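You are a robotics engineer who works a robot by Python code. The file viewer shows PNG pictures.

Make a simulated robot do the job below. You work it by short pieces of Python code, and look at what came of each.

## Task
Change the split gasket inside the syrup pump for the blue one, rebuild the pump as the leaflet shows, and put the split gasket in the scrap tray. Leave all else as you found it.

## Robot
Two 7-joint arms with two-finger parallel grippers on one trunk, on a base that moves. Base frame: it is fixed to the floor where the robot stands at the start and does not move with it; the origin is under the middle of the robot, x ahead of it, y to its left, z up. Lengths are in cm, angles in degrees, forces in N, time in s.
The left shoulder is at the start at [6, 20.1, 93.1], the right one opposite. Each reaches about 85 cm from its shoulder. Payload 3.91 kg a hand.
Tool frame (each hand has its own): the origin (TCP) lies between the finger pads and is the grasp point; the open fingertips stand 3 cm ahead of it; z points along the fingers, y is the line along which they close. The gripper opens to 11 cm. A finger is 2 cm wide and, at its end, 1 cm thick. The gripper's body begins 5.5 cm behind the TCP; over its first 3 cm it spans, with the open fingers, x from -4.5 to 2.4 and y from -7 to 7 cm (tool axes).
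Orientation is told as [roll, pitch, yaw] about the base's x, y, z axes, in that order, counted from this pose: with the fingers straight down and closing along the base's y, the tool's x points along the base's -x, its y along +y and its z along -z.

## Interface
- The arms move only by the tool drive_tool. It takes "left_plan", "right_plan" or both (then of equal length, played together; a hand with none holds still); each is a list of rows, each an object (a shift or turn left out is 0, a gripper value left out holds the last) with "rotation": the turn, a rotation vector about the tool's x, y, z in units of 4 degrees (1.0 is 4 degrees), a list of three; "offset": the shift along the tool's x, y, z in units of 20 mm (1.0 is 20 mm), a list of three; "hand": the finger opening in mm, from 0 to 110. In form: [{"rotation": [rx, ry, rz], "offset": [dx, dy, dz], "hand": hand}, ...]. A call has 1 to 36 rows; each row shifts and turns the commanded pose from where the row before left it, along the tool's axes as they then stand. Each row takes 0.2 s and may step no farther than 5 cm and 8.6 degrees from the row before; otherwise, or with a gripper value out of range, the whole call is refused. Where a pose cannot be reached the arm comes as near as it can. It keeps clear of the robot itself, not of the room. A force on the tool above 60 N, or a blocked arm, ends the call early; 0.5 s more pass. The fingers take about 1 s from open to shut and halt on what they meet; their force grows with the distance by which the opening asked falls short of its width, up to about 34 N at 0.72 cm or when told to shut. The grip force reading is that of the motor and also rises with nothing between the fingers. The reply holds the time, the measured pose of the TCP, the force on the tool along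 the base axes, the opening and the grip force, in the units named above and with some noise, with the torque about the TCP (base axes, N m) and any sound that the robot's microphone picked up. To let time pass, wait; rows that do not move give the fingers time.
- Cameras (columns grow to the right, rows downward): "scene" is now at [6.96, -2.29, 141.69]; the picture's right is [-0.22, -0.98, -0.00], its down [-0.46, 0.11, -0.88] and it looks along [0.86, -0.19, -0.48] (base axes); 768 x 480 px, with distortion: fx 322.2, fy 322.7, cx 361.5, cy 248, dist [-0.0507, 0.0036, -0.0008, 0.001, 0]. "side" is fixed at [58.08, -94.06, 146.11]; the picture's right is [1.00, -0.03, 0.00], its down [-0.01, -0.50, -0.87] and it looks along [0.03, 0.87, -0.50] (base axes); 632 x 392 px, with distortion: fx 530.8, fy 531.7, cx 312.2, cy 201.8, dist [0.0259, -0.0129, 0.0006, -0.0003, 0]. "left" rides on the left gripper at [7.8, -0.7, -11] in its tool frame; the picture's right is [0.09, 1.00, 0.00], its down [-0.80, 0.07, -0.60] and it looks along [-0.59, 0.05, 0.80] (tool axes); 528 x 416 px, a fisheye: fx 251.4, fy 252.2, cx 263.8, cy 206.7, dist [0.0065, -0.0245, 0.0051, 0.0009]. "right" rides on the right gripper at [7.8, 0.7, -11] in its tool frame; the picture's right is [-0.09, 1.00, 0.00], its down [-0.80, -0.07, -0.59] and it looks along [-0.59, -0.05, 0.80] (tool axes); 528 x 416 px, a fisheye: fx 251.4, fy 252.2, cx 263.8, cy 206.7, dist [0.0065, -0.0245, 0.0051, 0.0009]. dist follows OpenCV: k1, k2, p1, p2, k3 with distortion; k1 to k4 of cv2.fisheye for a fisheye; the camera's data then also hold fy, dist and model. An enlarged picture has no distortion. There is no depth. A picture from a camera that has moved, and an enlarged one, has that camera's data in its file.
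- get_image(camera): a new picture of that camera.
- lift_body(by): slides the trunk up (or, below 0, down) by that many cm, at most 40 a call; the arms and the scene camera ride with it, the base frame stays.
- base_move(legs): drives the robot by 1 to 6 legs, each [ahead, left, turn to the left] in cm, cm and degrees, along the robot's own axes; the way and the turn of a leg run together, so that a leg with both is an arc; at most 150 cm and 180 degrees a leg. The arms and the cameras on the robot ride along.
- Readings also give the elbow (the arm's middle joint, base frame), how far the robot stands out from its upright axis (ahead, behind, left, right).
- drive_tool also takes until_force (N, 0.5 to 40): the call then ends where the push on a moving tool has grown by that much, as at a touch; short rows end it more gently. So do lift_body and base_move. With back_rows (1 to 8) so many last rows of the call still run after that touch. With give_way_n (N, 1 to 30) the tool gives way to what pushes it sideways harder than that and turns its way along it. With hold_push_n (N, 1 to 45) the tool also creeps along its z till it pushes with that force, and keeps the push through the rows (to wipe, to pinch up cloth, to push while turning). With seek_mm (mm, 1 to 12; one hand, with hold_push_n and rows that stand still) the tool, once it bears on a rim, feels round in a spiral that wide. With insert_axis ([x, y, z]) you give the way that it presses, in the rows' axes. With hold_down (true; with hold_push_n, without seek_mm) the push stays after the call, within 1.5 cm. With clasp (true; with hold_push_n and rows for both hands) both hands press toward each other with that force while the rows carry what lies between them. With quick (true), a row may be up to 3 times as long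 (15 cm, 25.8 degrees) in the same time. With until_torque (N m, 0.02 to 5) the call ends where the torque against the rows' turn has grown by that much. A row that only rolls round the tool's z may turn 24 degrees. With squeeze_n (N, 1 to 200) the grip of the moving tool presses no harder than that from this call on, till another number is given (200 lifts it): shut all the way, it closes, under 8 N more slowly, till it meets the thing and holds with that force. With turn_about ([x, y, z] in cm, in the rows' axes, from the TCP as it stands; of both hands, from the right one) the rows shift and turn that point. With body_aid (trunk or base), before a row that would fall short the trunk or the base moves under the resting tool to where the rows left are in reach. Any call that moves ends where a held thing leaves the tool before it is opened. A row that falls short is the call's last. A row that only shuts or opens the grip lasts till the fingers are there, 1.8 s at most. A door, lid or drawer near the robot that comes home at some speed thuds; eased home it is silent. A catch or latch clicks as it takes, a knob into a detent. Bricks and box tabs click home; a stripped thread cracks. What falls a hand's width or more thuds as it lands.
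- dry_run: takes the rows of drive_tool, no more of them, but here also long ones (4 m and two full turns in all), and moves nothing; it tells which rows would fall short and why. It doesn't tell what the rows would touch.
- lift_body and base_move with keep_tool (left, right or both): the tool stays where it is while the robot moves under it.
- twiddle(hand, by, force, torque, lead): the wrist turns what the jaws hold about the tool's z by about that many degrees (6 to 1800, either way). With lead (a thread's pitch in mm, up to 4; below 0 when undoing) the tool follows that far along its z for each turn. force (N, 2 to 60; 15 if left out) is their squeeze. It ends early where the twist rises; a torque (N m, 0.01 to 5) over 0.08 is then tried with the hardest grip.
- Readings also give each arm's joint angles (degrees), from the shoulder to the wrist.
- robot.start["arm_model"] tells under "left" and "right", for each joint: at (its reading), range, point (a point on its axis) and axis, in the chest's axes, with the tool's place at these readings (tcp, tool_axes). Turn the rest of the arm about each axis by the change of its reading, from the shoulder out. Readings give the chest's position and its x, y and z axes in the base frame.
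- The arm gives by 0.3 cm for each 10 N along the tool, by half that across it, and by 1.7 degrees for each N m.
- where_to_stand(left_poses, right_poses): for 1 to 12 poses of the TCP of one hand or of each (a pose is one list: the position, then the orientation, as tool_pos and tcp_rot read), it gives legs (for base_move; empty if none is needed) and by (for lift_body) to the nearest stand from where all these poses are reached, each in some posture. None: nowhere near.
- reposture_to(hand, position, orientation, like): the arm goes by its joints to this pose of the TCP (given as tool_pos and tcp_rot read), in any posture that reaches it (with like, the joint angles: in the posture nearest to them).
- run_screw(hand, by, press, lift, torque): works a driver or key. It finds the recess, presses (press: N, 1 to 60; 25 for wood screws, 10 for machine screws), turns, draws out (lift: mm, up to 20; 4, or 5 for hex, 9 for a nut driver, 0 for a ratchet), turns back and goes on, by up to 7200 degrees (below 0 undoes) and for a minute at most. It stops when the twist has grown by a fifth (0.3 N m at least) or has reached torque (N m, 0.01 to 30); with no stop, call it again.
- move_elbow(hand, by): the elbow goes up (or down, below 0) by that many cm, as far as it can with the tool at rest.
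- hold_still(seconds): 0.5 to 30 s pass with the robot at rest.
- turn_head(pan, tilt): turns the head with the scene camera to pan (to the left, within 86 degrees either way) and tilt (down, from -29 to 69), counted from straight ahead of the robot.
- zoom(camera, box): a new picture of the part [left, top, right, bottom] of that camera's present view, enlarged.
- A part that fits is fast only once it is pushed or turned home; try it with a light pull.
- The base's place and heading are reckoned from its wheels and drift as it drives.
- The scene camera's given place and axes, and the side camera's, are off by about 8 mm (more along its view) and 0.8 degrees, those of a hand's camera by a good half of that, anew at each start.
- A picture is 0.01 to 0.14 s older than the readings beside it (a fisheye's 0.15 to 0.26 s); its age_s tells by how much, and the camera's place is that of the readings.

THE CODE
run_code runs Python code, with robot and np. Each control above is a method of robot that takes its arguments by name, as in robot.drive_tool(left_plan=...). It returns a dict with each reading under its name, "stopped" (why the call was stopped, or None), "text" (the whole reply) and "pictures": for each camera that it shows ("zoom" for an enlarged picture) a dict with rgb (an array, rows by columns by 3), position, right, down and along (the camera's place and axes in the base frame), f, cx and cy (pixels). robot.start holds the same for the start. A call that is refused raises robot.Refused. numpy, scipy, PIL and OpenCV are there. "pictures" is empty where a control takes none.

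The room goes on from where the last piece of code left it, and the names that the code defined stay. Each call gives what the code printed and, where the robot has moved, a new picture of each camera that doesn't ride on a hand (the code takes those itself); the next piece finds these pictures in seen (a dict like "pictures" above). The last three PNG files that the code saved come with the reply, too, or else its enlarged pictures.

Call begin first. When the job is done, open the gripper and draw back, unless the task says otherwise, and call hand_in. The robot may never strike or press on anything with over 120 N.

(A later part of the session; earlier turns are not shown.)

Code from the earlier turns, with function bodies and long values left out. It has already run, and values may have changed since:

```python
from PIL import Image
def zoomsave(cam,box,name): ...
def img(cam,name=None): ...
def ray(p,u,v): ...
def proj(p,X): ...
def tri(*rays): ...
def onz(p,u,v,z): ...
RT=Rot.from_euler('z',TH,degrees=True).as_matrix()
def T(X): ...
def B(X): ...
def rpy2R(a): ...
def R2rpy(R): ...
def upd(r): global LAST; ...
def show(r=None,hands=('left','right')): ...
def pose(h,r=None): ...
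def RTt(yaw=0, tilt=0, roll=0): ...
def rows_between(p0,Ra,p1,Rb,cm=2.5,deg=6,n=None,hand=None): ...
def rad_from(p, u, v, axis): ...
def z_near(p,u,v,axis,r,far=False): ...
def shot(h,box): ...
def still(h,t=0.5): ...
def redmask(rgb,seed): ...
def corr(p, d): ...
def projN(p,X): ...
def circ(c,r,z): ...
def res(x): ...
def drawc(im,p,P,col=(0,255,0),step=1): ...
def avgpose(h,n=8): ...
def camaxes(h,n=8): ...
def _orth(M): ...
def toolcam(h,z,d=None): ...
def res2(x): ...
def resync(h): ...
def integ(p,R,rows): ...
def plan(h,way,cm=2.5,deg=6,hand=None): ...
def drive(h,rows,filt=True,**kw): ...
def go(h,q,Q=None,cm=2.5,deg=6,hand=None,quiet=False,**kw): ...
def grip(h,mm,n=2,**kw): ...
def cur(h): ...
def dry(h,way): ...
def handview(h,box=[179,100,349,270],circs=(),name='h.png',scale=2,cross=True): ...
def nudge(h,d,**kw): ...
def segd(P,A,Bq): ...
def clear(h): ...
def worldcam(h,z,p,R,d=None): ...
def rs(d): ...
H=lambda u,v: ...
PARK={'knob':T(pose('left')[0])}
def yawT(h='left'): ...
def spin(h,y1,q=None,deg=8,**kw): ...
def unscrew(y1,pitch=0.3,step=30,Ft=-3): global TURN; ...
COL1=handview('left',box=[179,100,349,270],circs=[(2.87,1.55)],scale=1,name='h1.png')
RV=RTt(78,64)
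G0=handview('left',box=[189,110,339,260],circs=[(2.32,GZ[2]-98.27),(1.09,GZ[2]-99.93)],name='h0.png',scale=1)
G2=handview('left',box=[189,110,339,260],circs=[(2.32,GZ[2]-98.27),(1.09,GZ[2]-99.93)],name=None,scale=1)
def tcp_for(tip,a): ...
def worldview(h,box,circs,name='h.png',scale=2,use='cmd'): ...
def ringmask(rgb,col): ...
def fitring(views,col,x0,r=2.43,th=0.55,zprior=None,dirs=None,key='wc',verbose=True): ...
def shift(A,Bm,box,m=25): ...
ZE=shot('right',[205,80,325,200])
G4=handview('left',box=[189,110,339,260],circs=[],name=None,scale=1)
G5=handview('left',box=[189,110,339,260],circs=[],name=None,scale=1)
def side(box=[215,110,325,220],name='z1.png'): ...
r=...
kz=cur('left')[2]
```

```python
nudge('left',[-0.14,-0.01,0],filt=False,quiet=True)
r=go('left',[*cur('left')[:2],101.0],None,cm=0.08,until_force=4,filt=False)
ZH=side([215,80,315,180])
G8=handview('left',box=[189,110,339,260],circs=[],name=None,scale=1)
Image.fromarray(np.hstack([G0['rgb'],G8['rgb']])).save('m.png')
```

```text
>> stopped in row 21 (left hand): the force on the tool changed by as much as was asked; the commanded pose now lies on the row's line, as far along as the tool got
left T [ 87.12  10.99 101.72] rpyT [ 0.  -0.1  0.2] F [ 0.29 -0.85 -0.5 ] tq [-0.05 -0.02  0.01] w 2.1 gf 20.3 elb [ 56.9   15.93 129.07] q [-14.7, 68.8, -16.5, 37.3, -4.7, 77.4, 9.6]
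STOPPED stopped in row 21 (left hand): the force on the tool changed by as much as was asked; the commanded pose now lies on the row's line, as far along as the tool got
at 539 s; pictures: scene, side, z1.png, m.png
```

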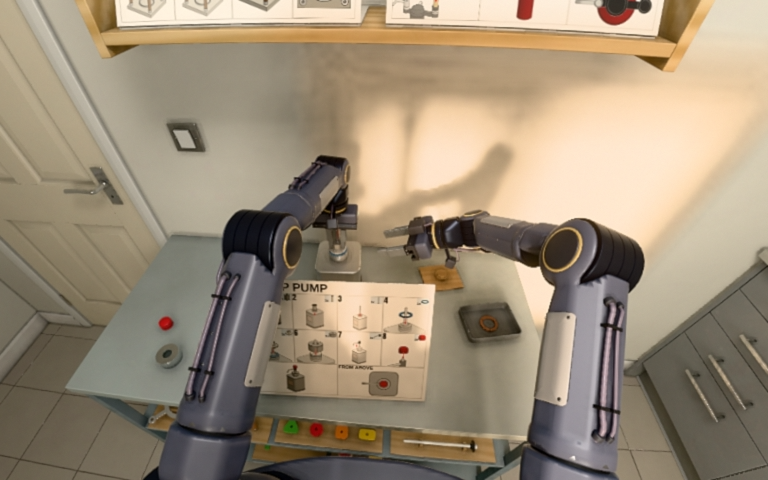

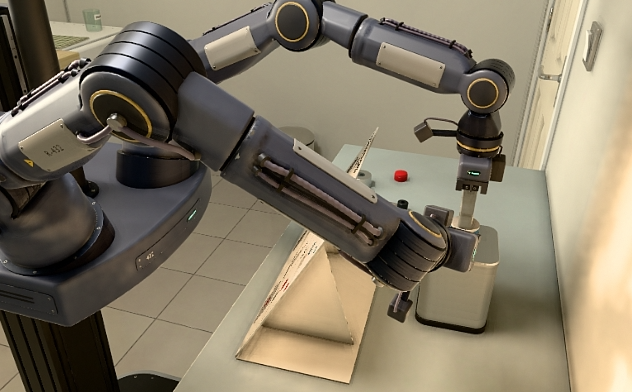

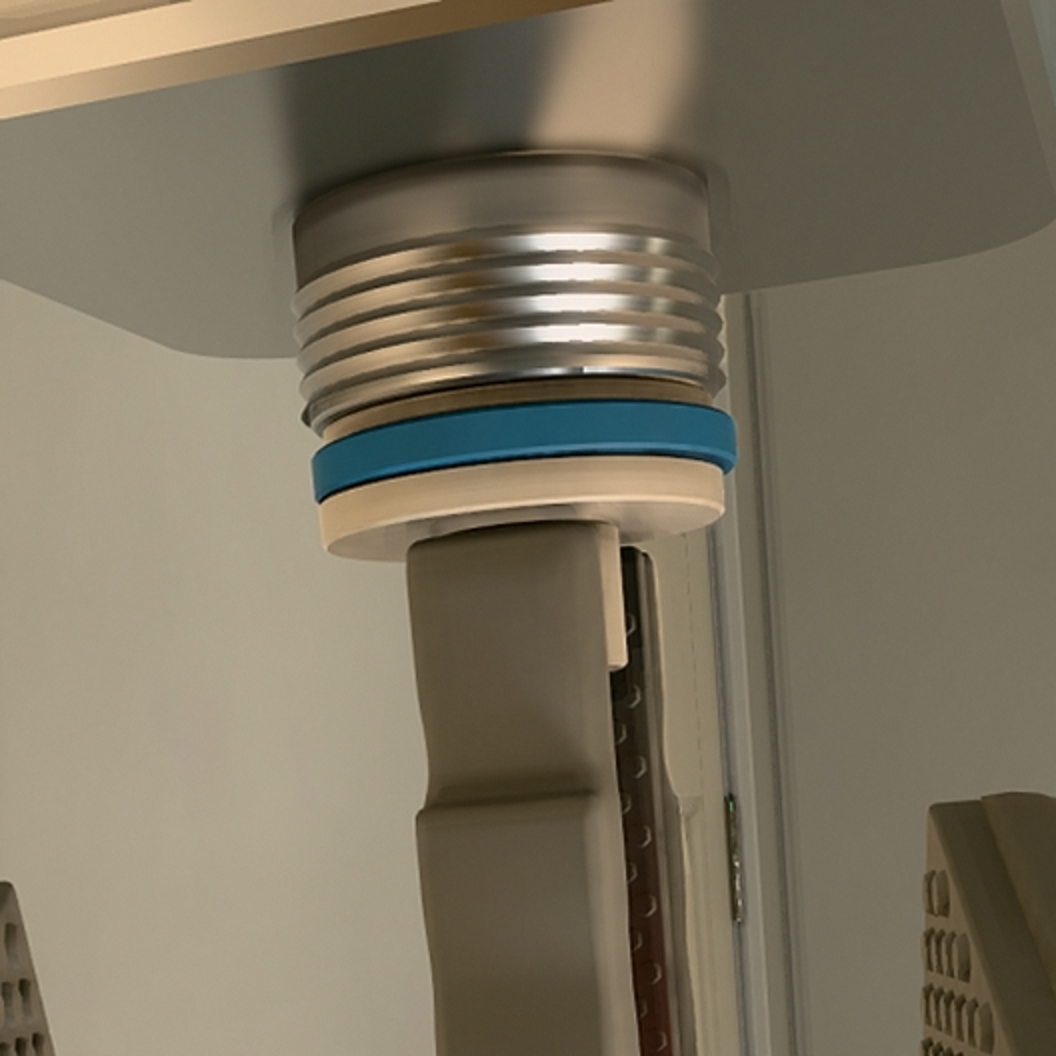

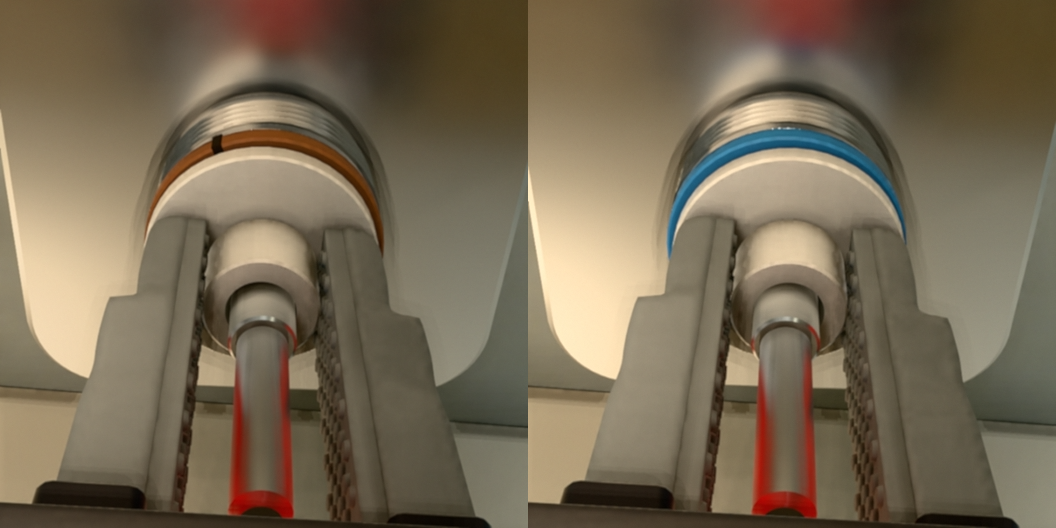

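```python
grip('left',28,n=3); grip('left',42,n=3)
go('left',[87.25,10.9,110.5],RTt(0),cm=1.2,until_force=3,quiet=True)
ZI=side([205,80,325,200])
go('left',[80,15,114],RTt(0),cm=2.5,quiet=True,hand=74)
go('left',[62,52,114],RTt(0),cm=3.5,quiet=True)
go('left',[*PARK['collar'][:2],89],RTt(0),cm=3,quiet=True)
go('left',PARK['collar']+[0,0,-0.1],RTt(0),cm=0.7,until_force=3)
COL2=handview('left',box=[179,100,349,270],circs=[(2.87,1.55)],scale=1,name='h1.png')
print(shift(COL1['rgb'],COL2['rgb'],(170,150,360,380),40))
```

```text
left T [60.13 53.81 84.4 ] rpyT [ 0.1  0.1 -0.3] F [-0.22 -0.6   0.  ] tq [-0.01 -0.01  0.  ] w 7.4 gf 0.1 elb [ 47.85  40.23 130.51] q [33.9, 49.7, -20.4, 82.0, 2.6, 35.4, -47.5]
(np.int64(3), np.int64(-10), 0.96)
at 556 s; pictures: scene, side, z1.png, h1.png
```

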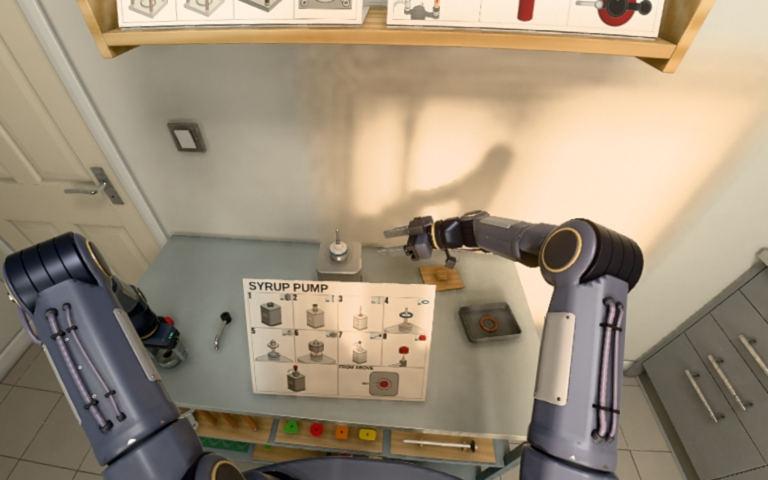

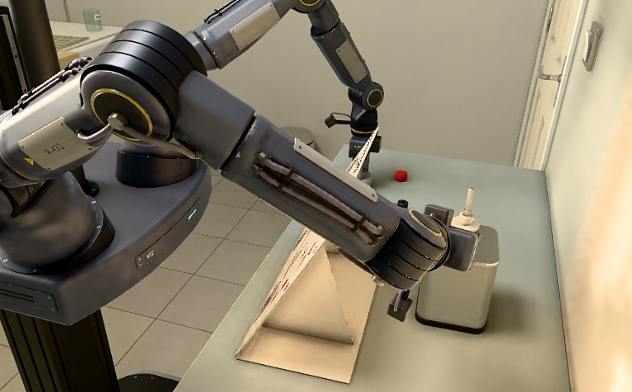

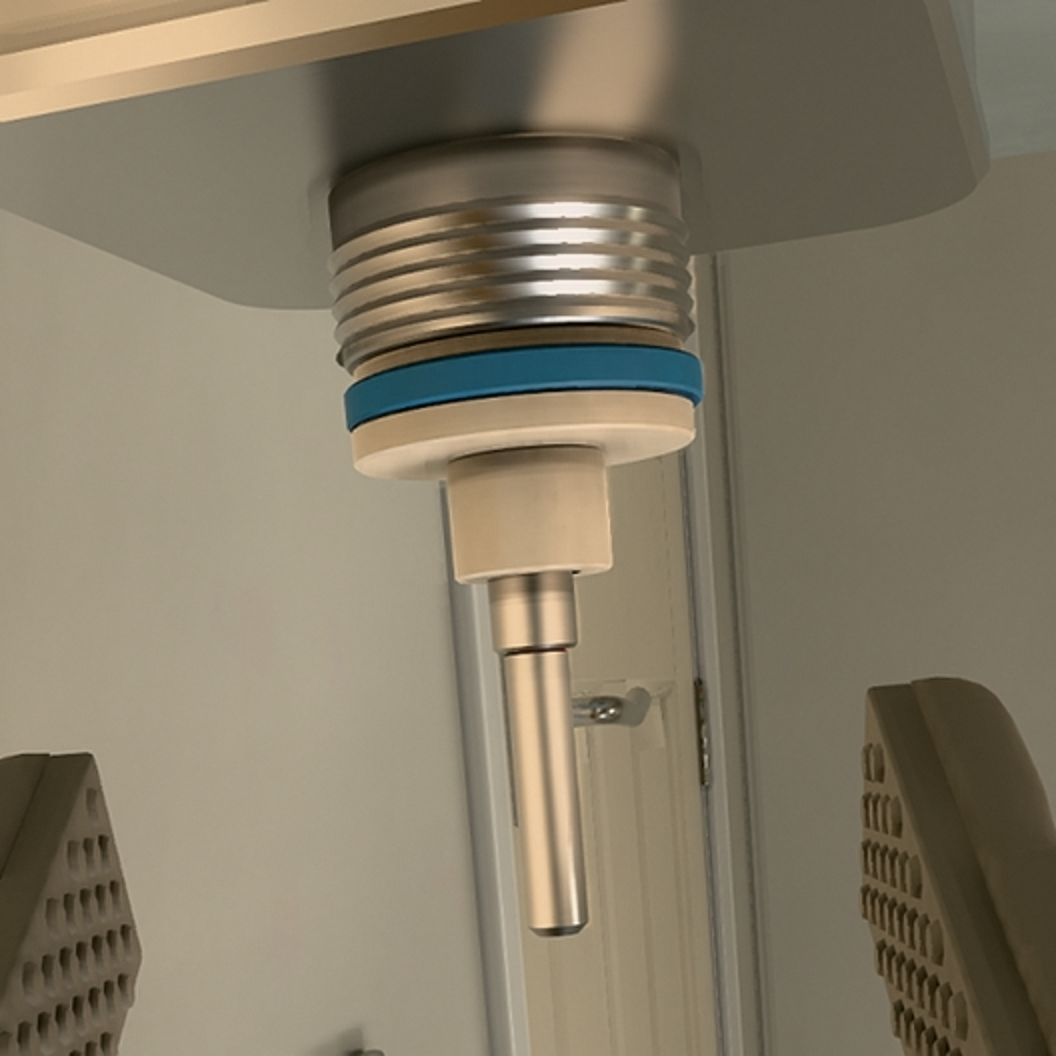

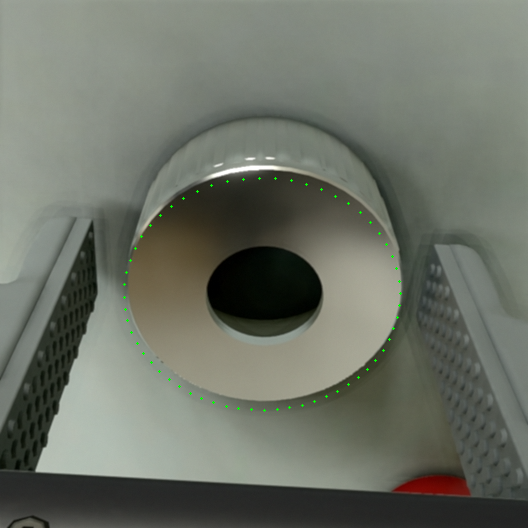

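```python
nudge('left',[-0.18,0.05,-0.08],filt=False,quiet=True)
r=grip('left',0,squeeze_n=30); show(r,('left',))
COL3=handview('left',box=[179,100,349,270],circs=[(2.87,1.55)],scale=1,name='h1.png')
print(shift(COL1['rgb'],COL3['rgb'],(170,150,360,380),40))
go('left',cur('left')+[0,0,5],None,cm=1,quiet=True)
go('left',[62,52,116],RTt(0),cm=3,quiet=True)
go('left',[80,16,115],RTt(0),cm=3,quiet=True)
go('left',[87.27,10.9,111],RTt(0),cm=1.5,quiet=True)
r=go('left',[87.27,10.9,103.6],RTt(0),cm=0.5,until_force=2.5)
kz=cur('left')[2]
COL4=handview('left',box=[179,80,349,250],circs=[(2.87,1.55),(2.40,kz-97.92),(2.42,kz-96.9)],scale=2,name='h0.png')
ZJ=side([205,80,325,200])
```

```text
left T [59.97 53.91 84.35] rpyT [0.  0.  0.2] F [0.73 0.35 0.  ] tq [-0.01 -0.08  0.02] w 5.77 gf 27.8 elb [ 47.39  40.45 130.4 ] q [34.3, 49.6, -20.3, 82.1, 2.8, 35.2, -47.5]
(np.int64(-1), np.int64(1), 0.87)
left T [ 87.26  10.82 103.72] rpyT [0.  0.1 0.2] F [-0.47 -0.79 -0.5 ] tq [ 0.01 -0.03  0.03] w 5.77 gf 28.0 elb [ 56.47  16.26 129.45] q [-14.7, 68.3, -15.0, 34.4, -6.0, 80.9, 10.0]
at 571 s; pictures: scene, side, h1.png, h0.png, z1.png
```

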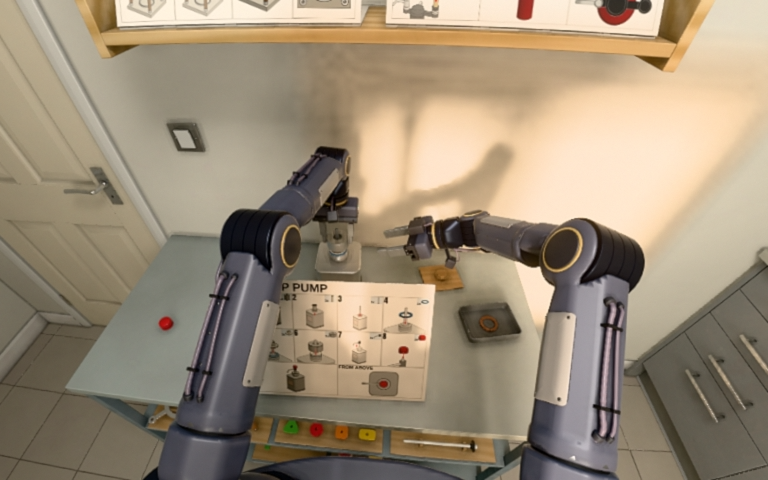

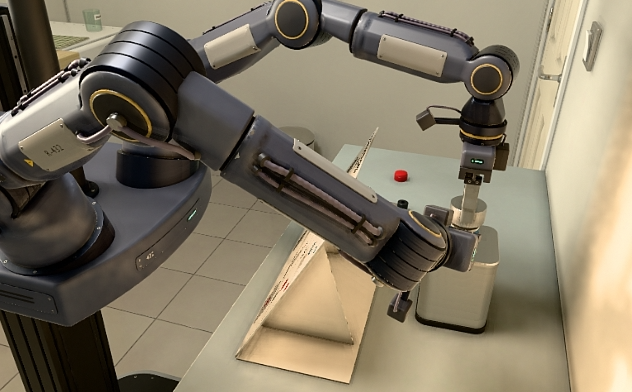

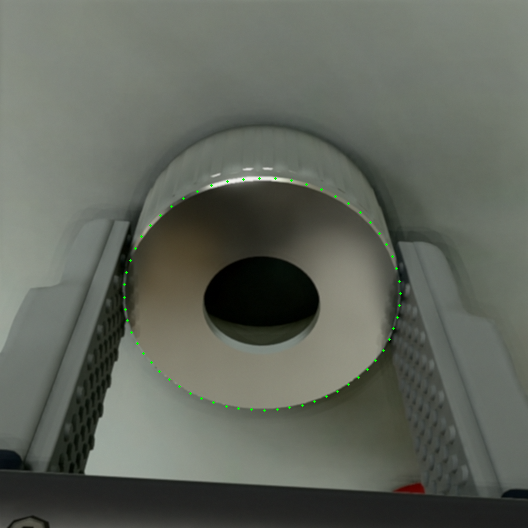

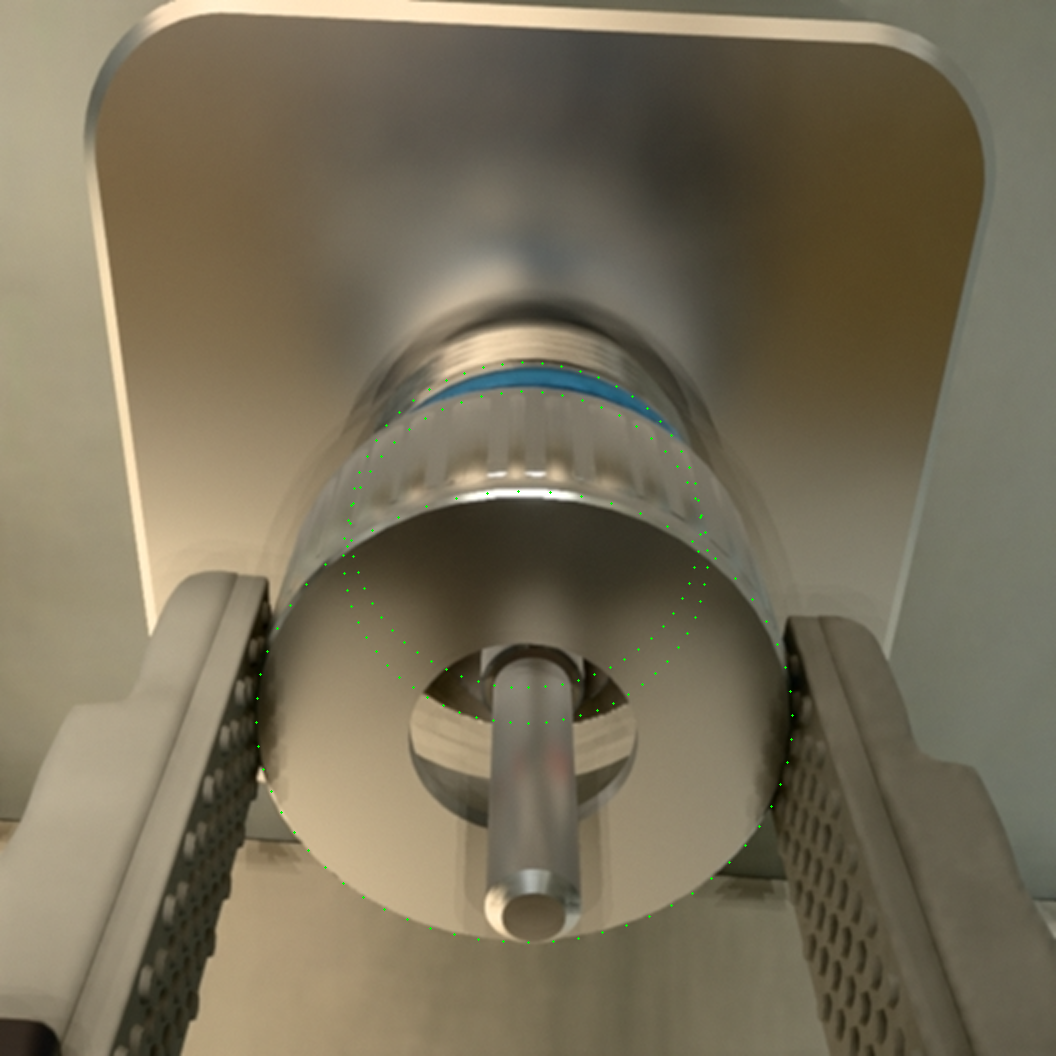

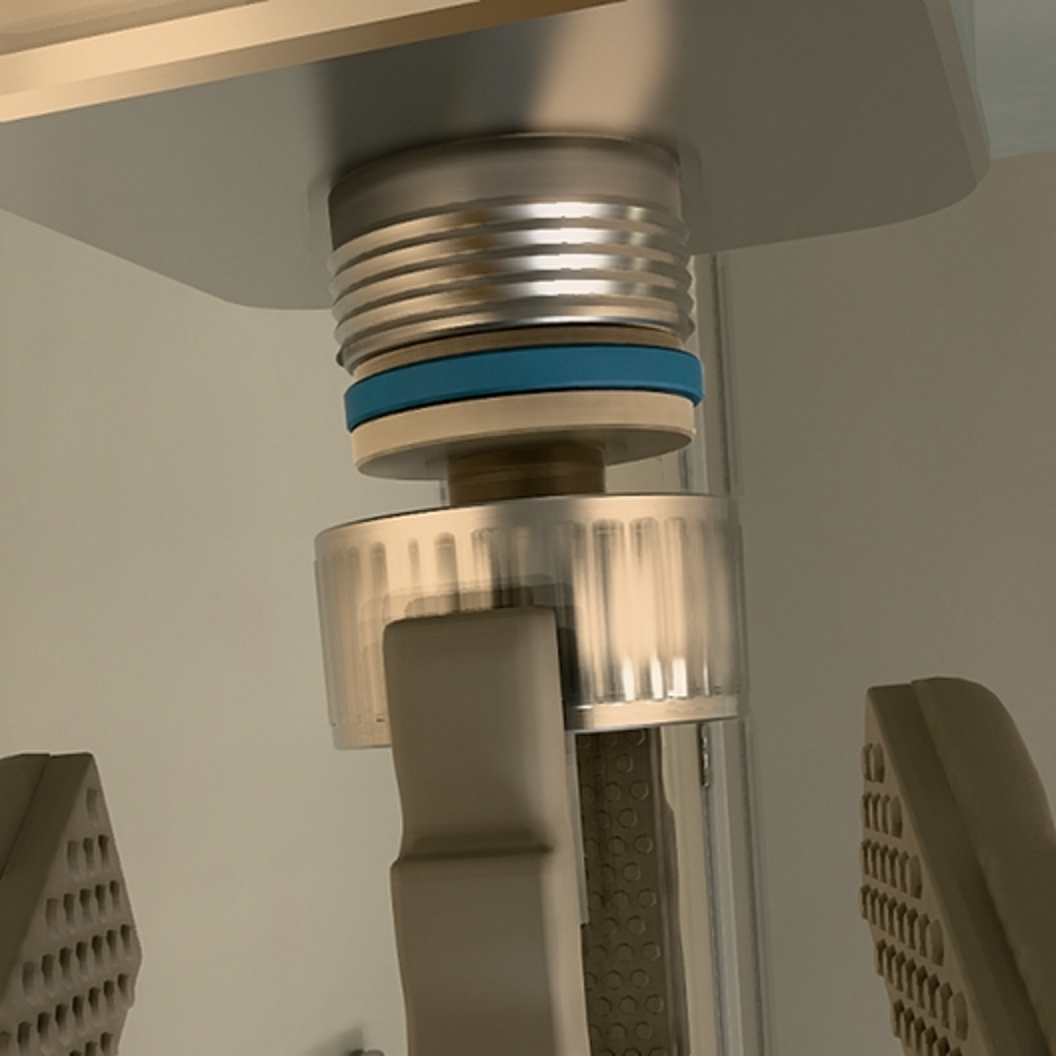

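```python
AXC=np.array([87.28,10.95])
spin('left',130,[*AXC,103.4],deg=8,until_force=3); show(None,('left',))
ZK=side([205,80,325,200],'z0.png')
r=go('left',[*AXC,100.4],None,cm=0.08,until_force=3,filt=False)
ZL=side([205,80,325,200])
```

```text
left T [ 87.2   10.79 103.59] rpyT [  0.1  -0.2 129.9] F [-1.04 -0.04  0.1 ] tq [ 0.03 -0.01  0.03] w 5.77 gf 28.3 elb [ 56.25  13.52 129.21] q [-19.3, 70.2, -32.4, 34.6, 10.4, 81.0, 134.6]
  >> stopped in row 32 (left hand): the force on the tool changed by as much as was asked; the commanded pose now lies on the row's line, as far along as the tool got
left T [ 87.26  10.89 101.18] rpyT [  0.   -0.3 130.2] F [-2.6   0.81 -2.6 ] tq [0.02 0.02 0.05] w 5.77 gf 27.3 elb [ 56.93  13.39 128.17] q [-18.8, 71.7, -32.2, 35.9, 10.5, 78.3, 134.8]
STOPPED stopped in row 32 (left hand): the force on the tool changed by as much as was asked; the commanded pose now lies on the row's line, as far along as the tool got
at 582 s; pictures: scene, side, z0.png, z1.png
```

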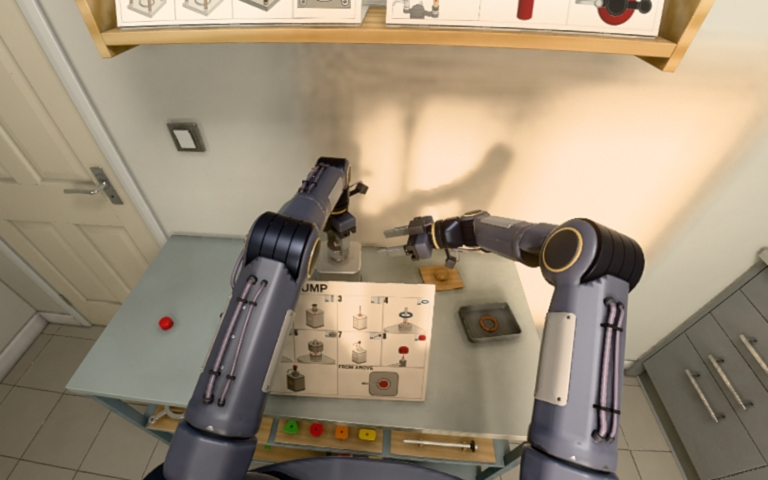

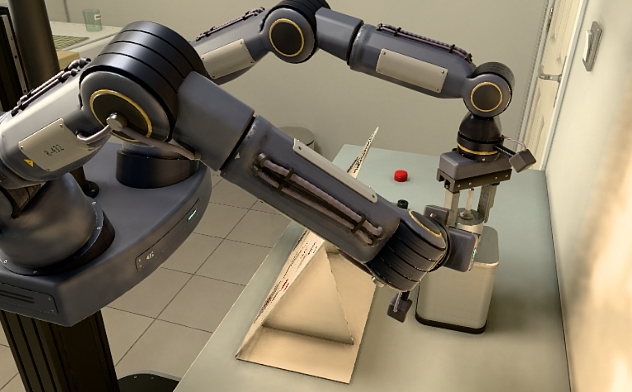

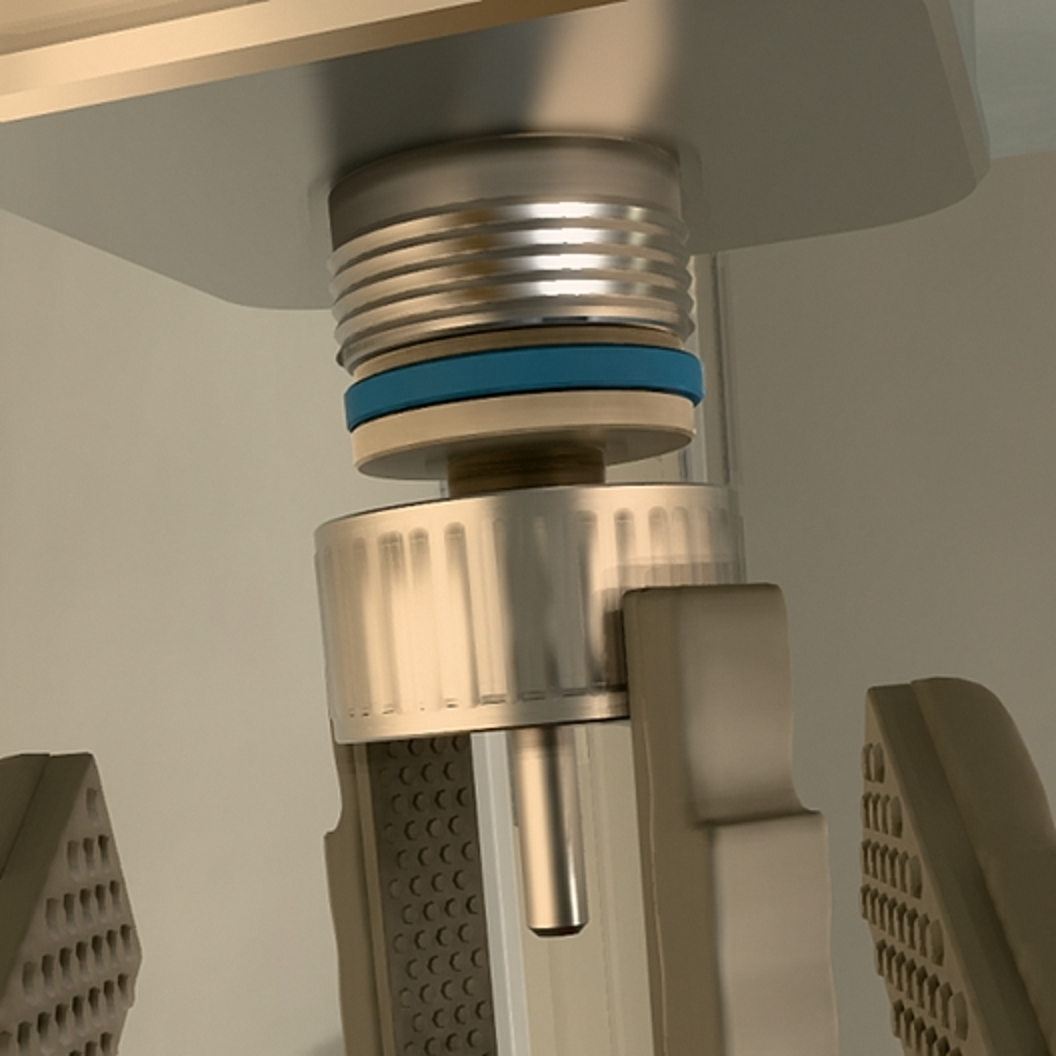

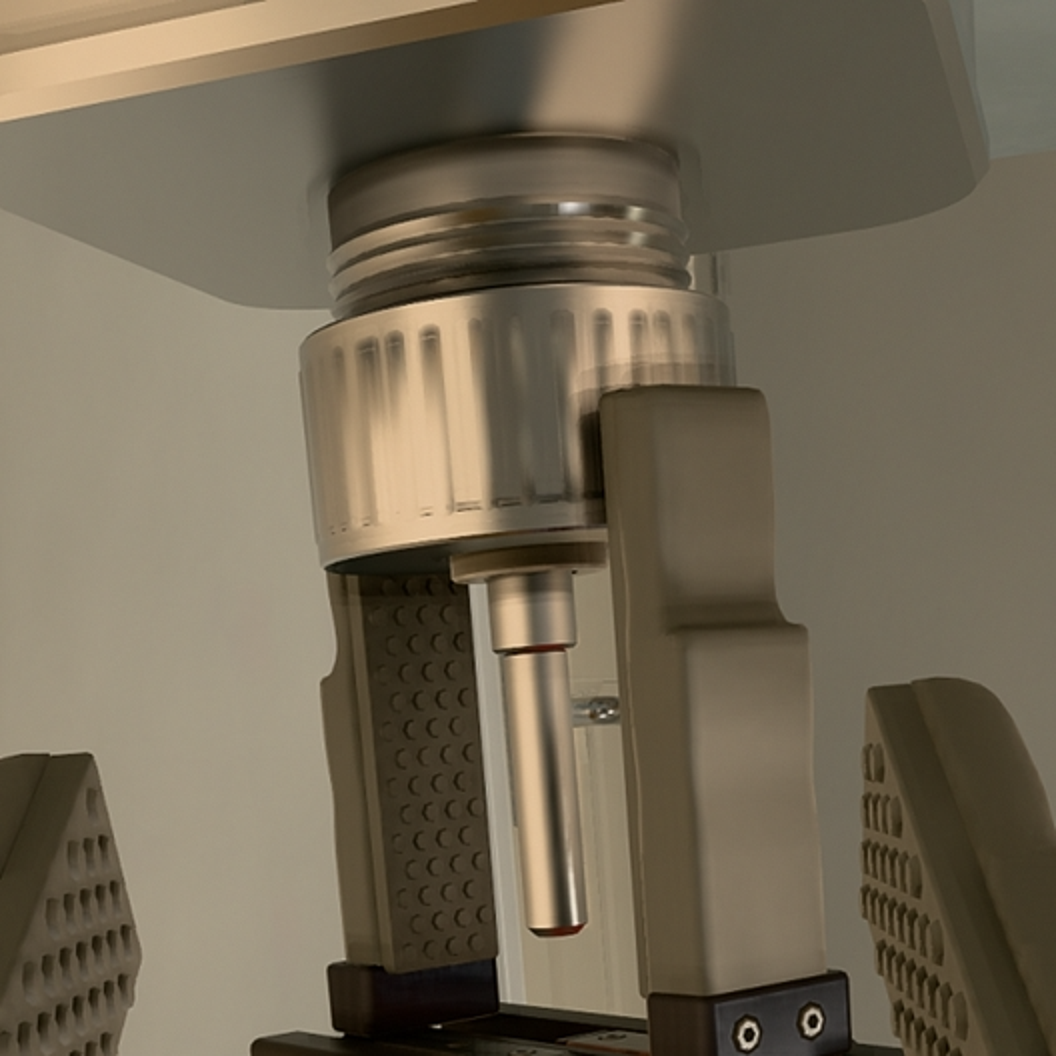

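```python
TIN=0
def screw(y1,pitch=0.3,step=35,Ft=2,tq=0.3,deg=7,F=0):
    global TIN
    y=yawT(); z=cur('left')[2]
    while y>y1+1:
        yn=max(y-step,y1); z+=pitch*(yn-y)/360+np.clip((F-Ft)*0.015,-0.08,0.08)
        r=spin('left',yn,[*AXC,z],deg=deg,until_torque=tq,filt=False); yn=yawT(); TIN+=y-yn; y=yn
        r2=still('left',0.6); F=r2['left_force'][2]
        print(round(y),round(TIN),round(z,2),T(r['left_tool_pos']),T(r2['left_force']),r['left_wrist_torque'][2],r2['left_wrist_torque'][2],r['left_width'],r['stopped'])
        if r['stopped'] or np.linalg.norm(r2['left_force'])>11 or abs(r2['left_wrist_torque'][2])>tq: return False
    return True
AXC=np.array([87.27,10.95])
screw(-150)
ZM=side([205,80,325,200])
```

```text
95 35 101.12 [ 87.25  10.91 101.15] [-3.29  0.36 -3.6 ] 0.02 0.01 5.77 None
60 70 101.01 [ 87.21  10.95 101.17] [-0.12 -1.52 -3.6 ] 0.01 -0.02 5.77 None
25 105 100.9 [ 87.2   10.96 101.14] [-1.06 -1.84 -0.7 ] 0.06 0.01 5.77 None
-10 140 100.83 [ 87.28  11.11 101.11] [-3.26  0.9   1.6 ] 0.0 -0.02 5.77 None
-45 175 100.8 [ 87.28  11.12 101.08] [-2.71 -1.03  1.6 ] 0.02 -0.04 5.77 None
-80 210 100.76 [ 87.17  10.88 101.03] [0.28 1.36 2.3 ] 0.0 0.03 5.77 None
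-115 245 100.74 [ 87.19  10.88 101.  ] [ 1.37 -1.22  2.5 ] 0.06 -0.04 5.77 None
-150 280 100.72 [ 87.32  10.81 100.99] [ 1.77  0.39 -0.5 ] -0.01 -0.09 5.77 None
at 597 s; pictures: scene, side, z1.png
```

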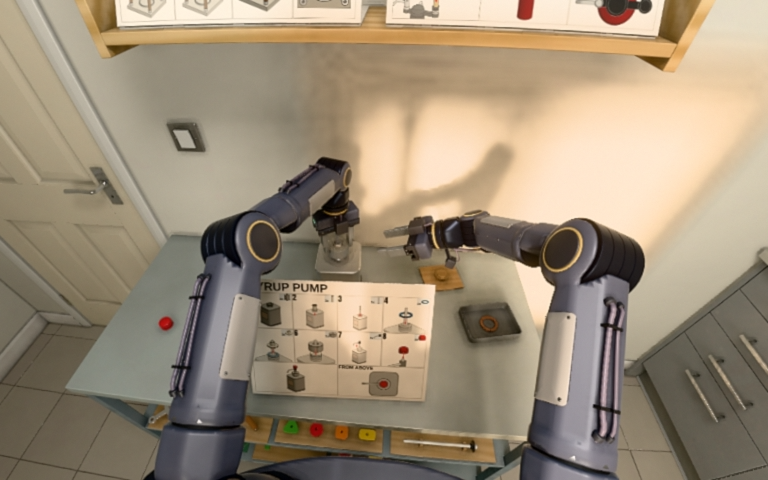

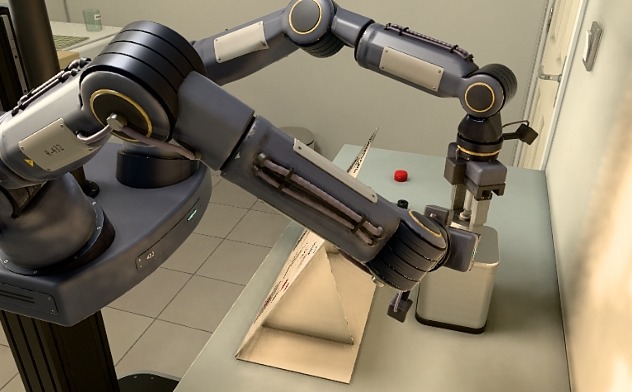

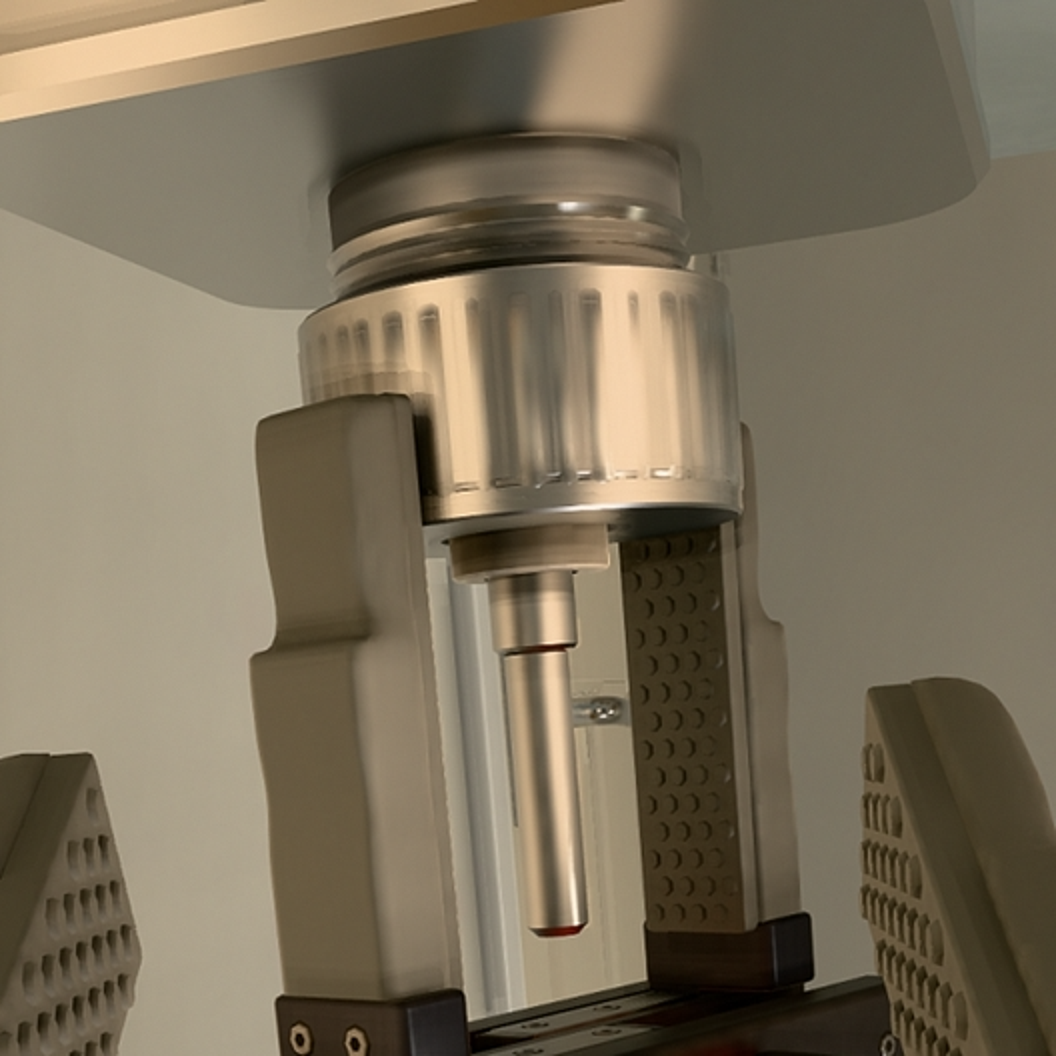

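```python
def regrip(y,z):
    grip('left',72,n=3)
    spin('left',y,[*AXC,z],deg=8.3)
    r=grip('left',0,squeeze_n=30); r=still('left',0.6); show(r,('left',)); return r
AXC=np.array([87.28,10.92])
regrip(130,100.85)
ok=screw(-150)
if ok:
    regrip(130,100.6)
    ok=screw(-150)
ZM=side([205,80,325,200])
```

```text
left T [ 87.29  10.89 100.97] rpyT [ -0.1   0.4 129.8] F [ 2.79 -1.06  0.2 ] tq [-0.05 -0.04  0.02] w 5.75 gf 28.9 elb [ 56.4   13.47 128.61] q [-18.6, 70.9, -30.9, 37.5, 9.6, 76.7, 134.5]
95 315 100.83 [ 87.28  10.89 100.94] [-2.02 -0.9   3.1 ] 0.03 0.06 5.75 None
60 350 100.81 [ 87.27  10.88 100.91] [-2.36 -1.44  3.9 ] 0.02 0.01 5.75 None
25 385 100.81 [ 87.24  10.9  100.88] [-0.4  -2.25  1.6 ] 0.04 0.01 5.75 None
-10 420 100.78 [ 87.27  10.86 100.88] [-2.2  -2.54  1.8 ] 0.0 0.02 5.75 None
-45 455 100.75 [ 87.28  10.88 100.85] [-2.38  0.78  2.1 ] 0.02 0.05 5.75 None
-80 490 100.72 [ 87.3   10.97 100.75] [-2.41  0.55  2.8 ] 0.05 0.05 5.75 None
-115 525 100.7 [ 87.33  10.96 100.72] [1.13 1.02 2.9 ] 0.03 -0.01 5.75 None
-150 560 100.68 [ 87.19  10.93 100.73] [1.92 1.18 2.6 ] 0.03 -0.03 5.75 None
left T [ 87.26  10.93 100.62] rpyT [  0.    0.3 130.2] F [ 2.51 -1.15  0.7 ] tq [-0.   -0.02  0.03] w 5.79 gf 29.3 elb [ 56.52  13.73 128.45] q [-18.4, 71.1, -30.5, 37.5, 9.2, 76.5, 135.0]
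95 595 100.54 [ 87.27  10.99 100.69] [-1.38 -1.84  1.7 ] 0.05 0.0 5.79 None
60 630 100.51 [ 87.26  11.   100.66] [-1.91 -2.45  1.9 ] 0.07 -0.02 5.79 None
25 665 100.48 [ 87.26  10.98 100.67] [-1.82 -2.1   2.2 ] 0.03 0.04 5.79 None
-10 700 100.45 [ 87.24  10.99 100.64] [-0.3  -2.53  2.8 ] 0.08 0.0 5.79 None
-45 735 100.43 [ 87.2   10.94 100.6 ] [-1.72 -2.7   2.1 ] 0.03 0.02 5.79 None
-80 770 100.41 [ 87.2   10.96 100.57] [-2.06  0.78  0.4 ] 0.07 -0.01 5.79 None
-115 805 100.35 [ 87.29  10.92 100.52] [ 2.16 -1.06  1.1 ] 0.02 -0.02 5.79 None
-150 840 100.31 [ 87.3   10.91 100.49] [-2.36 -1.44  5.1 ] 0.02 0.04 5.79 None
at 650 s; pictures: scene, side, z1.png
```

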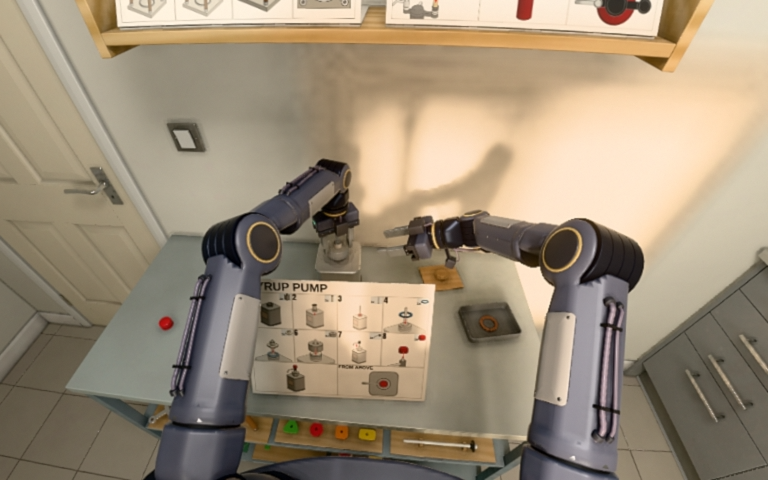

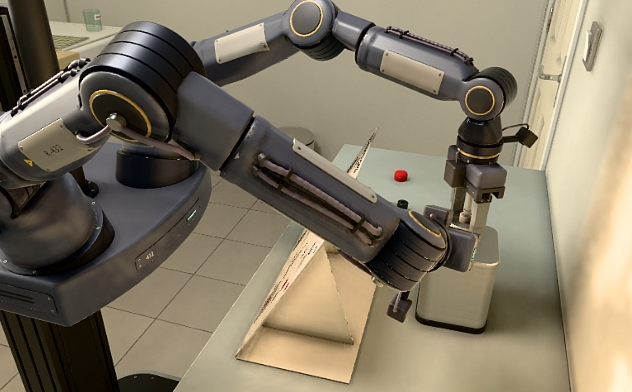

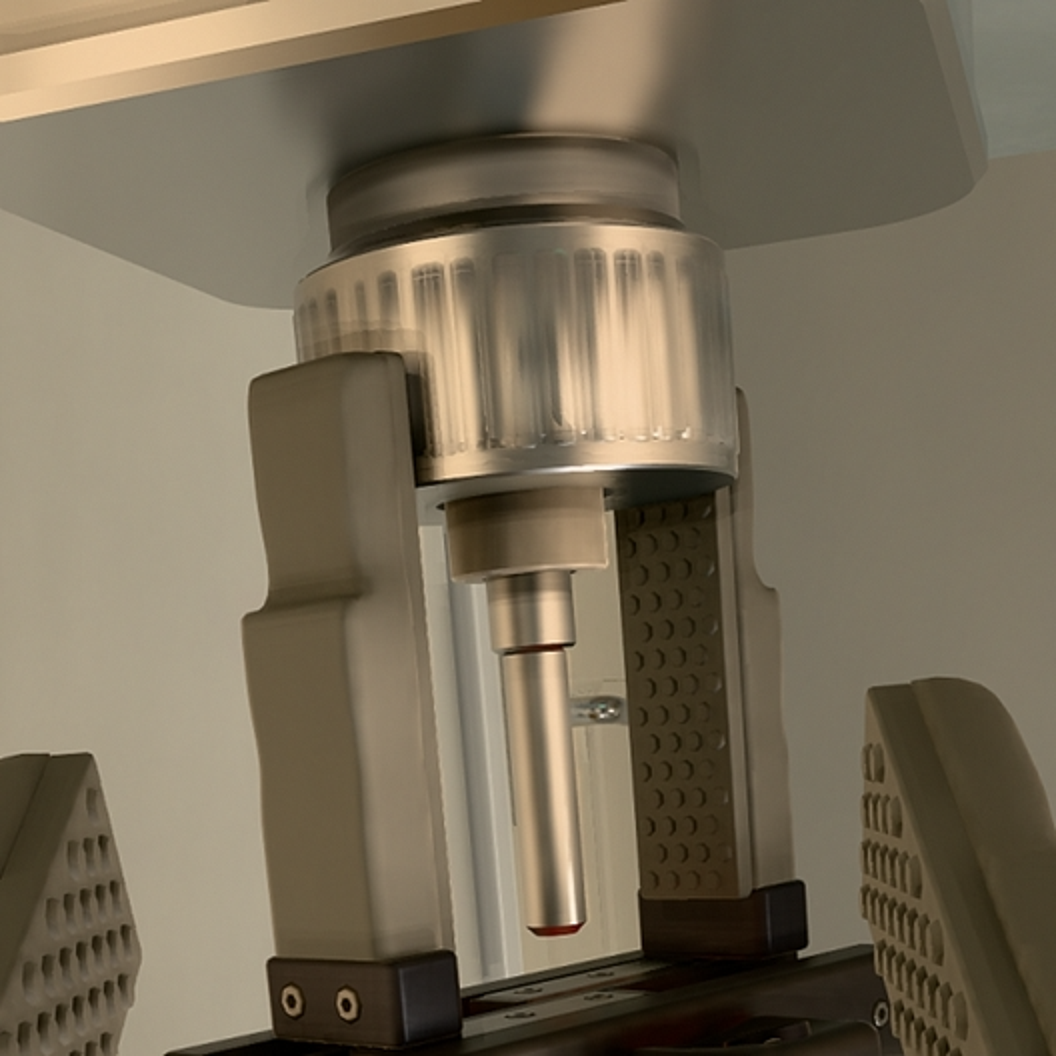

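```python
AXC=np.array([87.28,10.9])
regrip(130,100.4)
ok=screw(-30,step=40)
if ok: ok=screw(-150,step=10,deg=2.5,tq=0.25)
ZM=side([205,80,325,200])
```

```text
left T [ 87.27  10.91 100.49] rpyT [  0.    0.3 130. ] F [1.54 1.69 0.8 ] tq [-0.07 -0.13  0.05] w 5.74 gf 30.0 elb [ 56.54  13.65 128.47] q [-18.2, 71.2, -30.2, 37.5, 9.0, 76.4, 134.8]
90 880 100.35 [ 87.3   10.92 100.46] [ 2.44 -0.96  1.3 ] 0.0 -0.01 5.74 None
50 920 100.31 [ 87.32  10.9  100.43] [ 3.36 -0.55  3.1 ] -0.02 0.0 5.74 None
10 960 100.29 [ 87.32  10.94 100.5 ] [2.59 1.09 2.1 ] 0.03 0.01 5.74 None
-30 1000 100.26 [ 87.32  10.93 100.47] [ 3.3  -0.99  1.2 ] 0.04 0.04 5.74 None
-40 1010 100.22 [ 87.32  10.93 100.46] [ 2.66 -0.99  2.4 ] 0.03 0.04 5.74 None
-50 1020 100.22 [ 87.31  10.93 100.45] [-0.6 -0.1  2.7] 0.03 0.0 5.74 None
-60 1030 100.22 [ 87.28  10.84 100.33] [ 1.46 -0.56  2.  ] 0.04 0.04 5.74 None
-70 1040 100.21 [ 87.27  10.84 100.33] [ 3.61 -0.36  1.8 ] 0.05 -0.01 5.74 None
-80 1050 100.2 [ 87.27  10.83 100.32] [ 2.41 -1.5   1.5 ] 0.03 0.0 5.74 None
-90 1060 100.19 [ 87.27  10.83 100.31] [ 2.54 -0.93  2.2 ] 0.02 0.04 5.74 None
-100 1070 100.18 [ 87.26  10.84 100.3 ] [ 3.2  -1.02  3.3 ] 0.1 0.05 5.74 None
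-110 1080 100.19 [ 87.25  10.84 100.29] [-1.86 -1.69  3.6 ] 0.09 0.07 5.74 None
-120 1090 100.21 [ 87.25  10.84 100.29] [ 2.29 -2.39  2.9 ] 0.17 0.07 5.74 None
-130 1100 100.21 [ 87.24  10.84 100.28] [ 2.35 -1.95  2.5 ] 0.26 0.12 5.74 None
  >> stopped in row 3 (left hand): the torque grew by the amount asked; the commanded pose is now the measured one
-136 1106 100.21 [ 87.24  10.84 100.28] [-0.46 -2.37 -0.2 ] -0.09 -0.06 5.74 stopped in row 3 (left hand): the torque grew by the amount asked; the commanded pose is now the measured one
at 691 s; pictures: scene, side, z1.png
```

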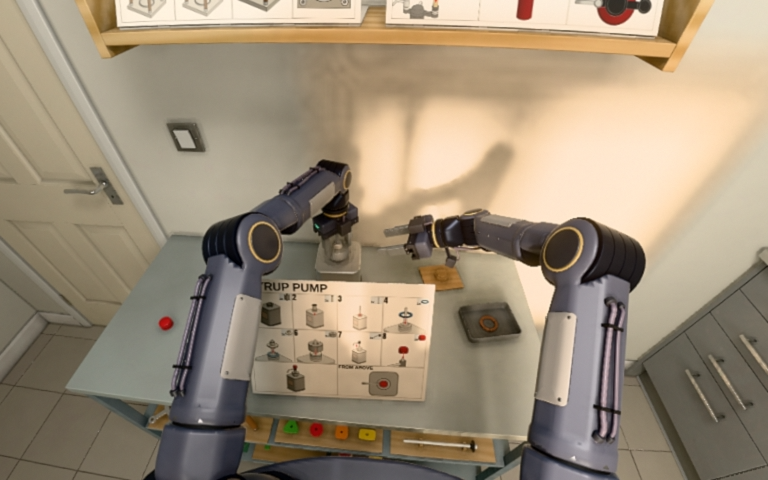

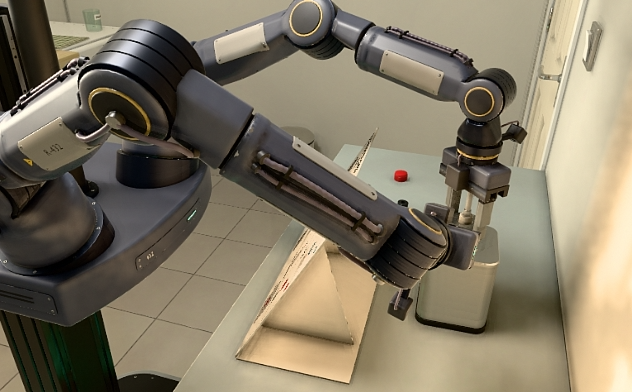

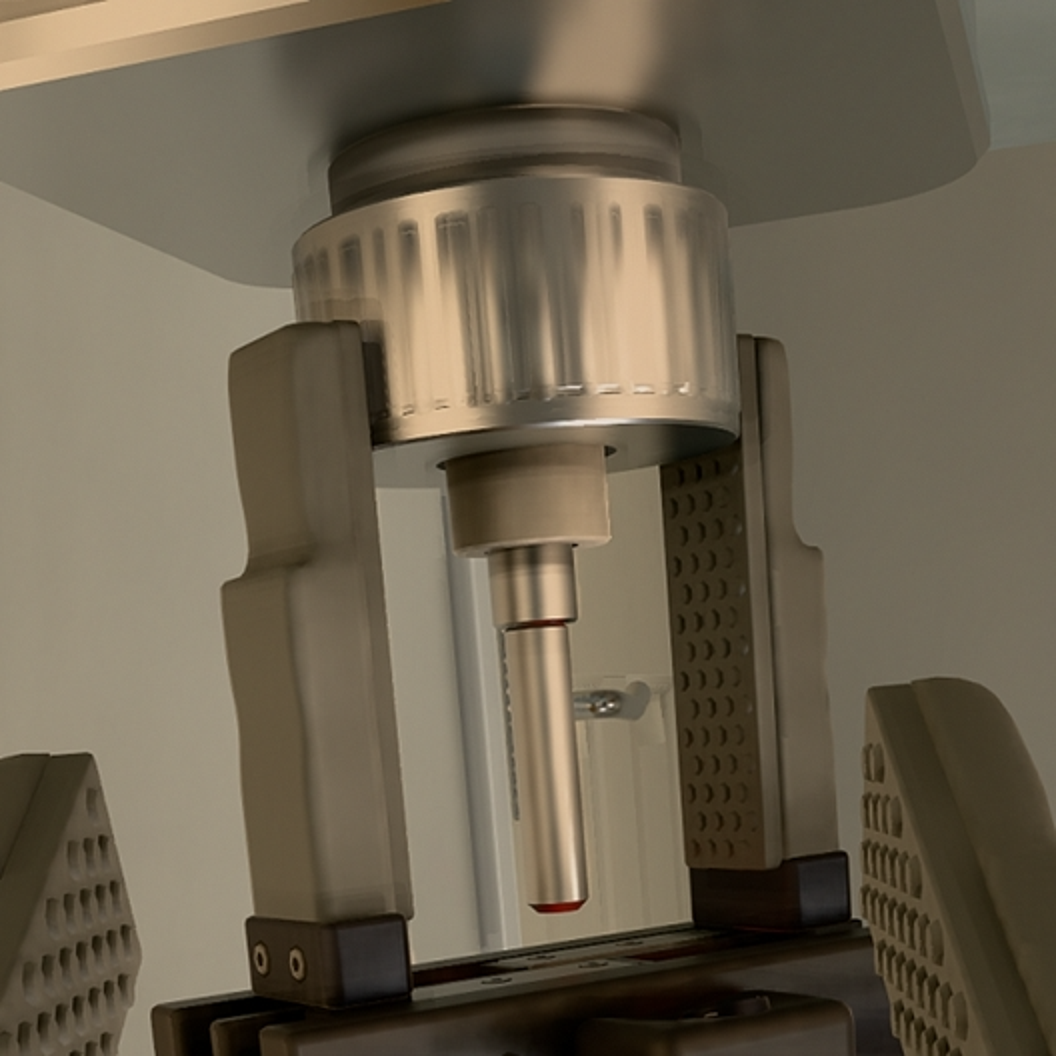

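```python
J0=shot('right',[205,50,325,170])
for i in range(10):
    y=yawT(); r=spin('left',y-2.5,[*cur('left')[:2],cur('left')[2]-0.003],deg=1.25,until_torque=0.7,filt=False); TIN+=y-yawT()
    tq=r['left_wrist_torque'][2]
    print(round(TIN,1),R2rpy(RT.T@pose('left')[1])[2].round(1),tq,T(r['left_force']),r['stopped'])
    if r['stopped'] or tq>0.52: break
J1=shot('right',[205,50,325,170])
Image.fromarray(np.hstack([J0['rgb'],J1['rgb']])).save('m.png')
```

```text
1108.5 -137.5 0.34 [ 1.25 -2.11 -0.5 ] None
1111.0 -139.9 0.43 [-1.94 -3.3  -1.1 ] None
1113.5 -142.1 0.45 [-1.63 -2.35  0.4 ] None
1116.0 -144.7 0.5 [-3.17 -3.09 -0.2 ] None
1118.5 -147.2 0.55 [ 0.68 -1.99  0.3 ] None
at 694 s; pictures: scene, side, m.png
```

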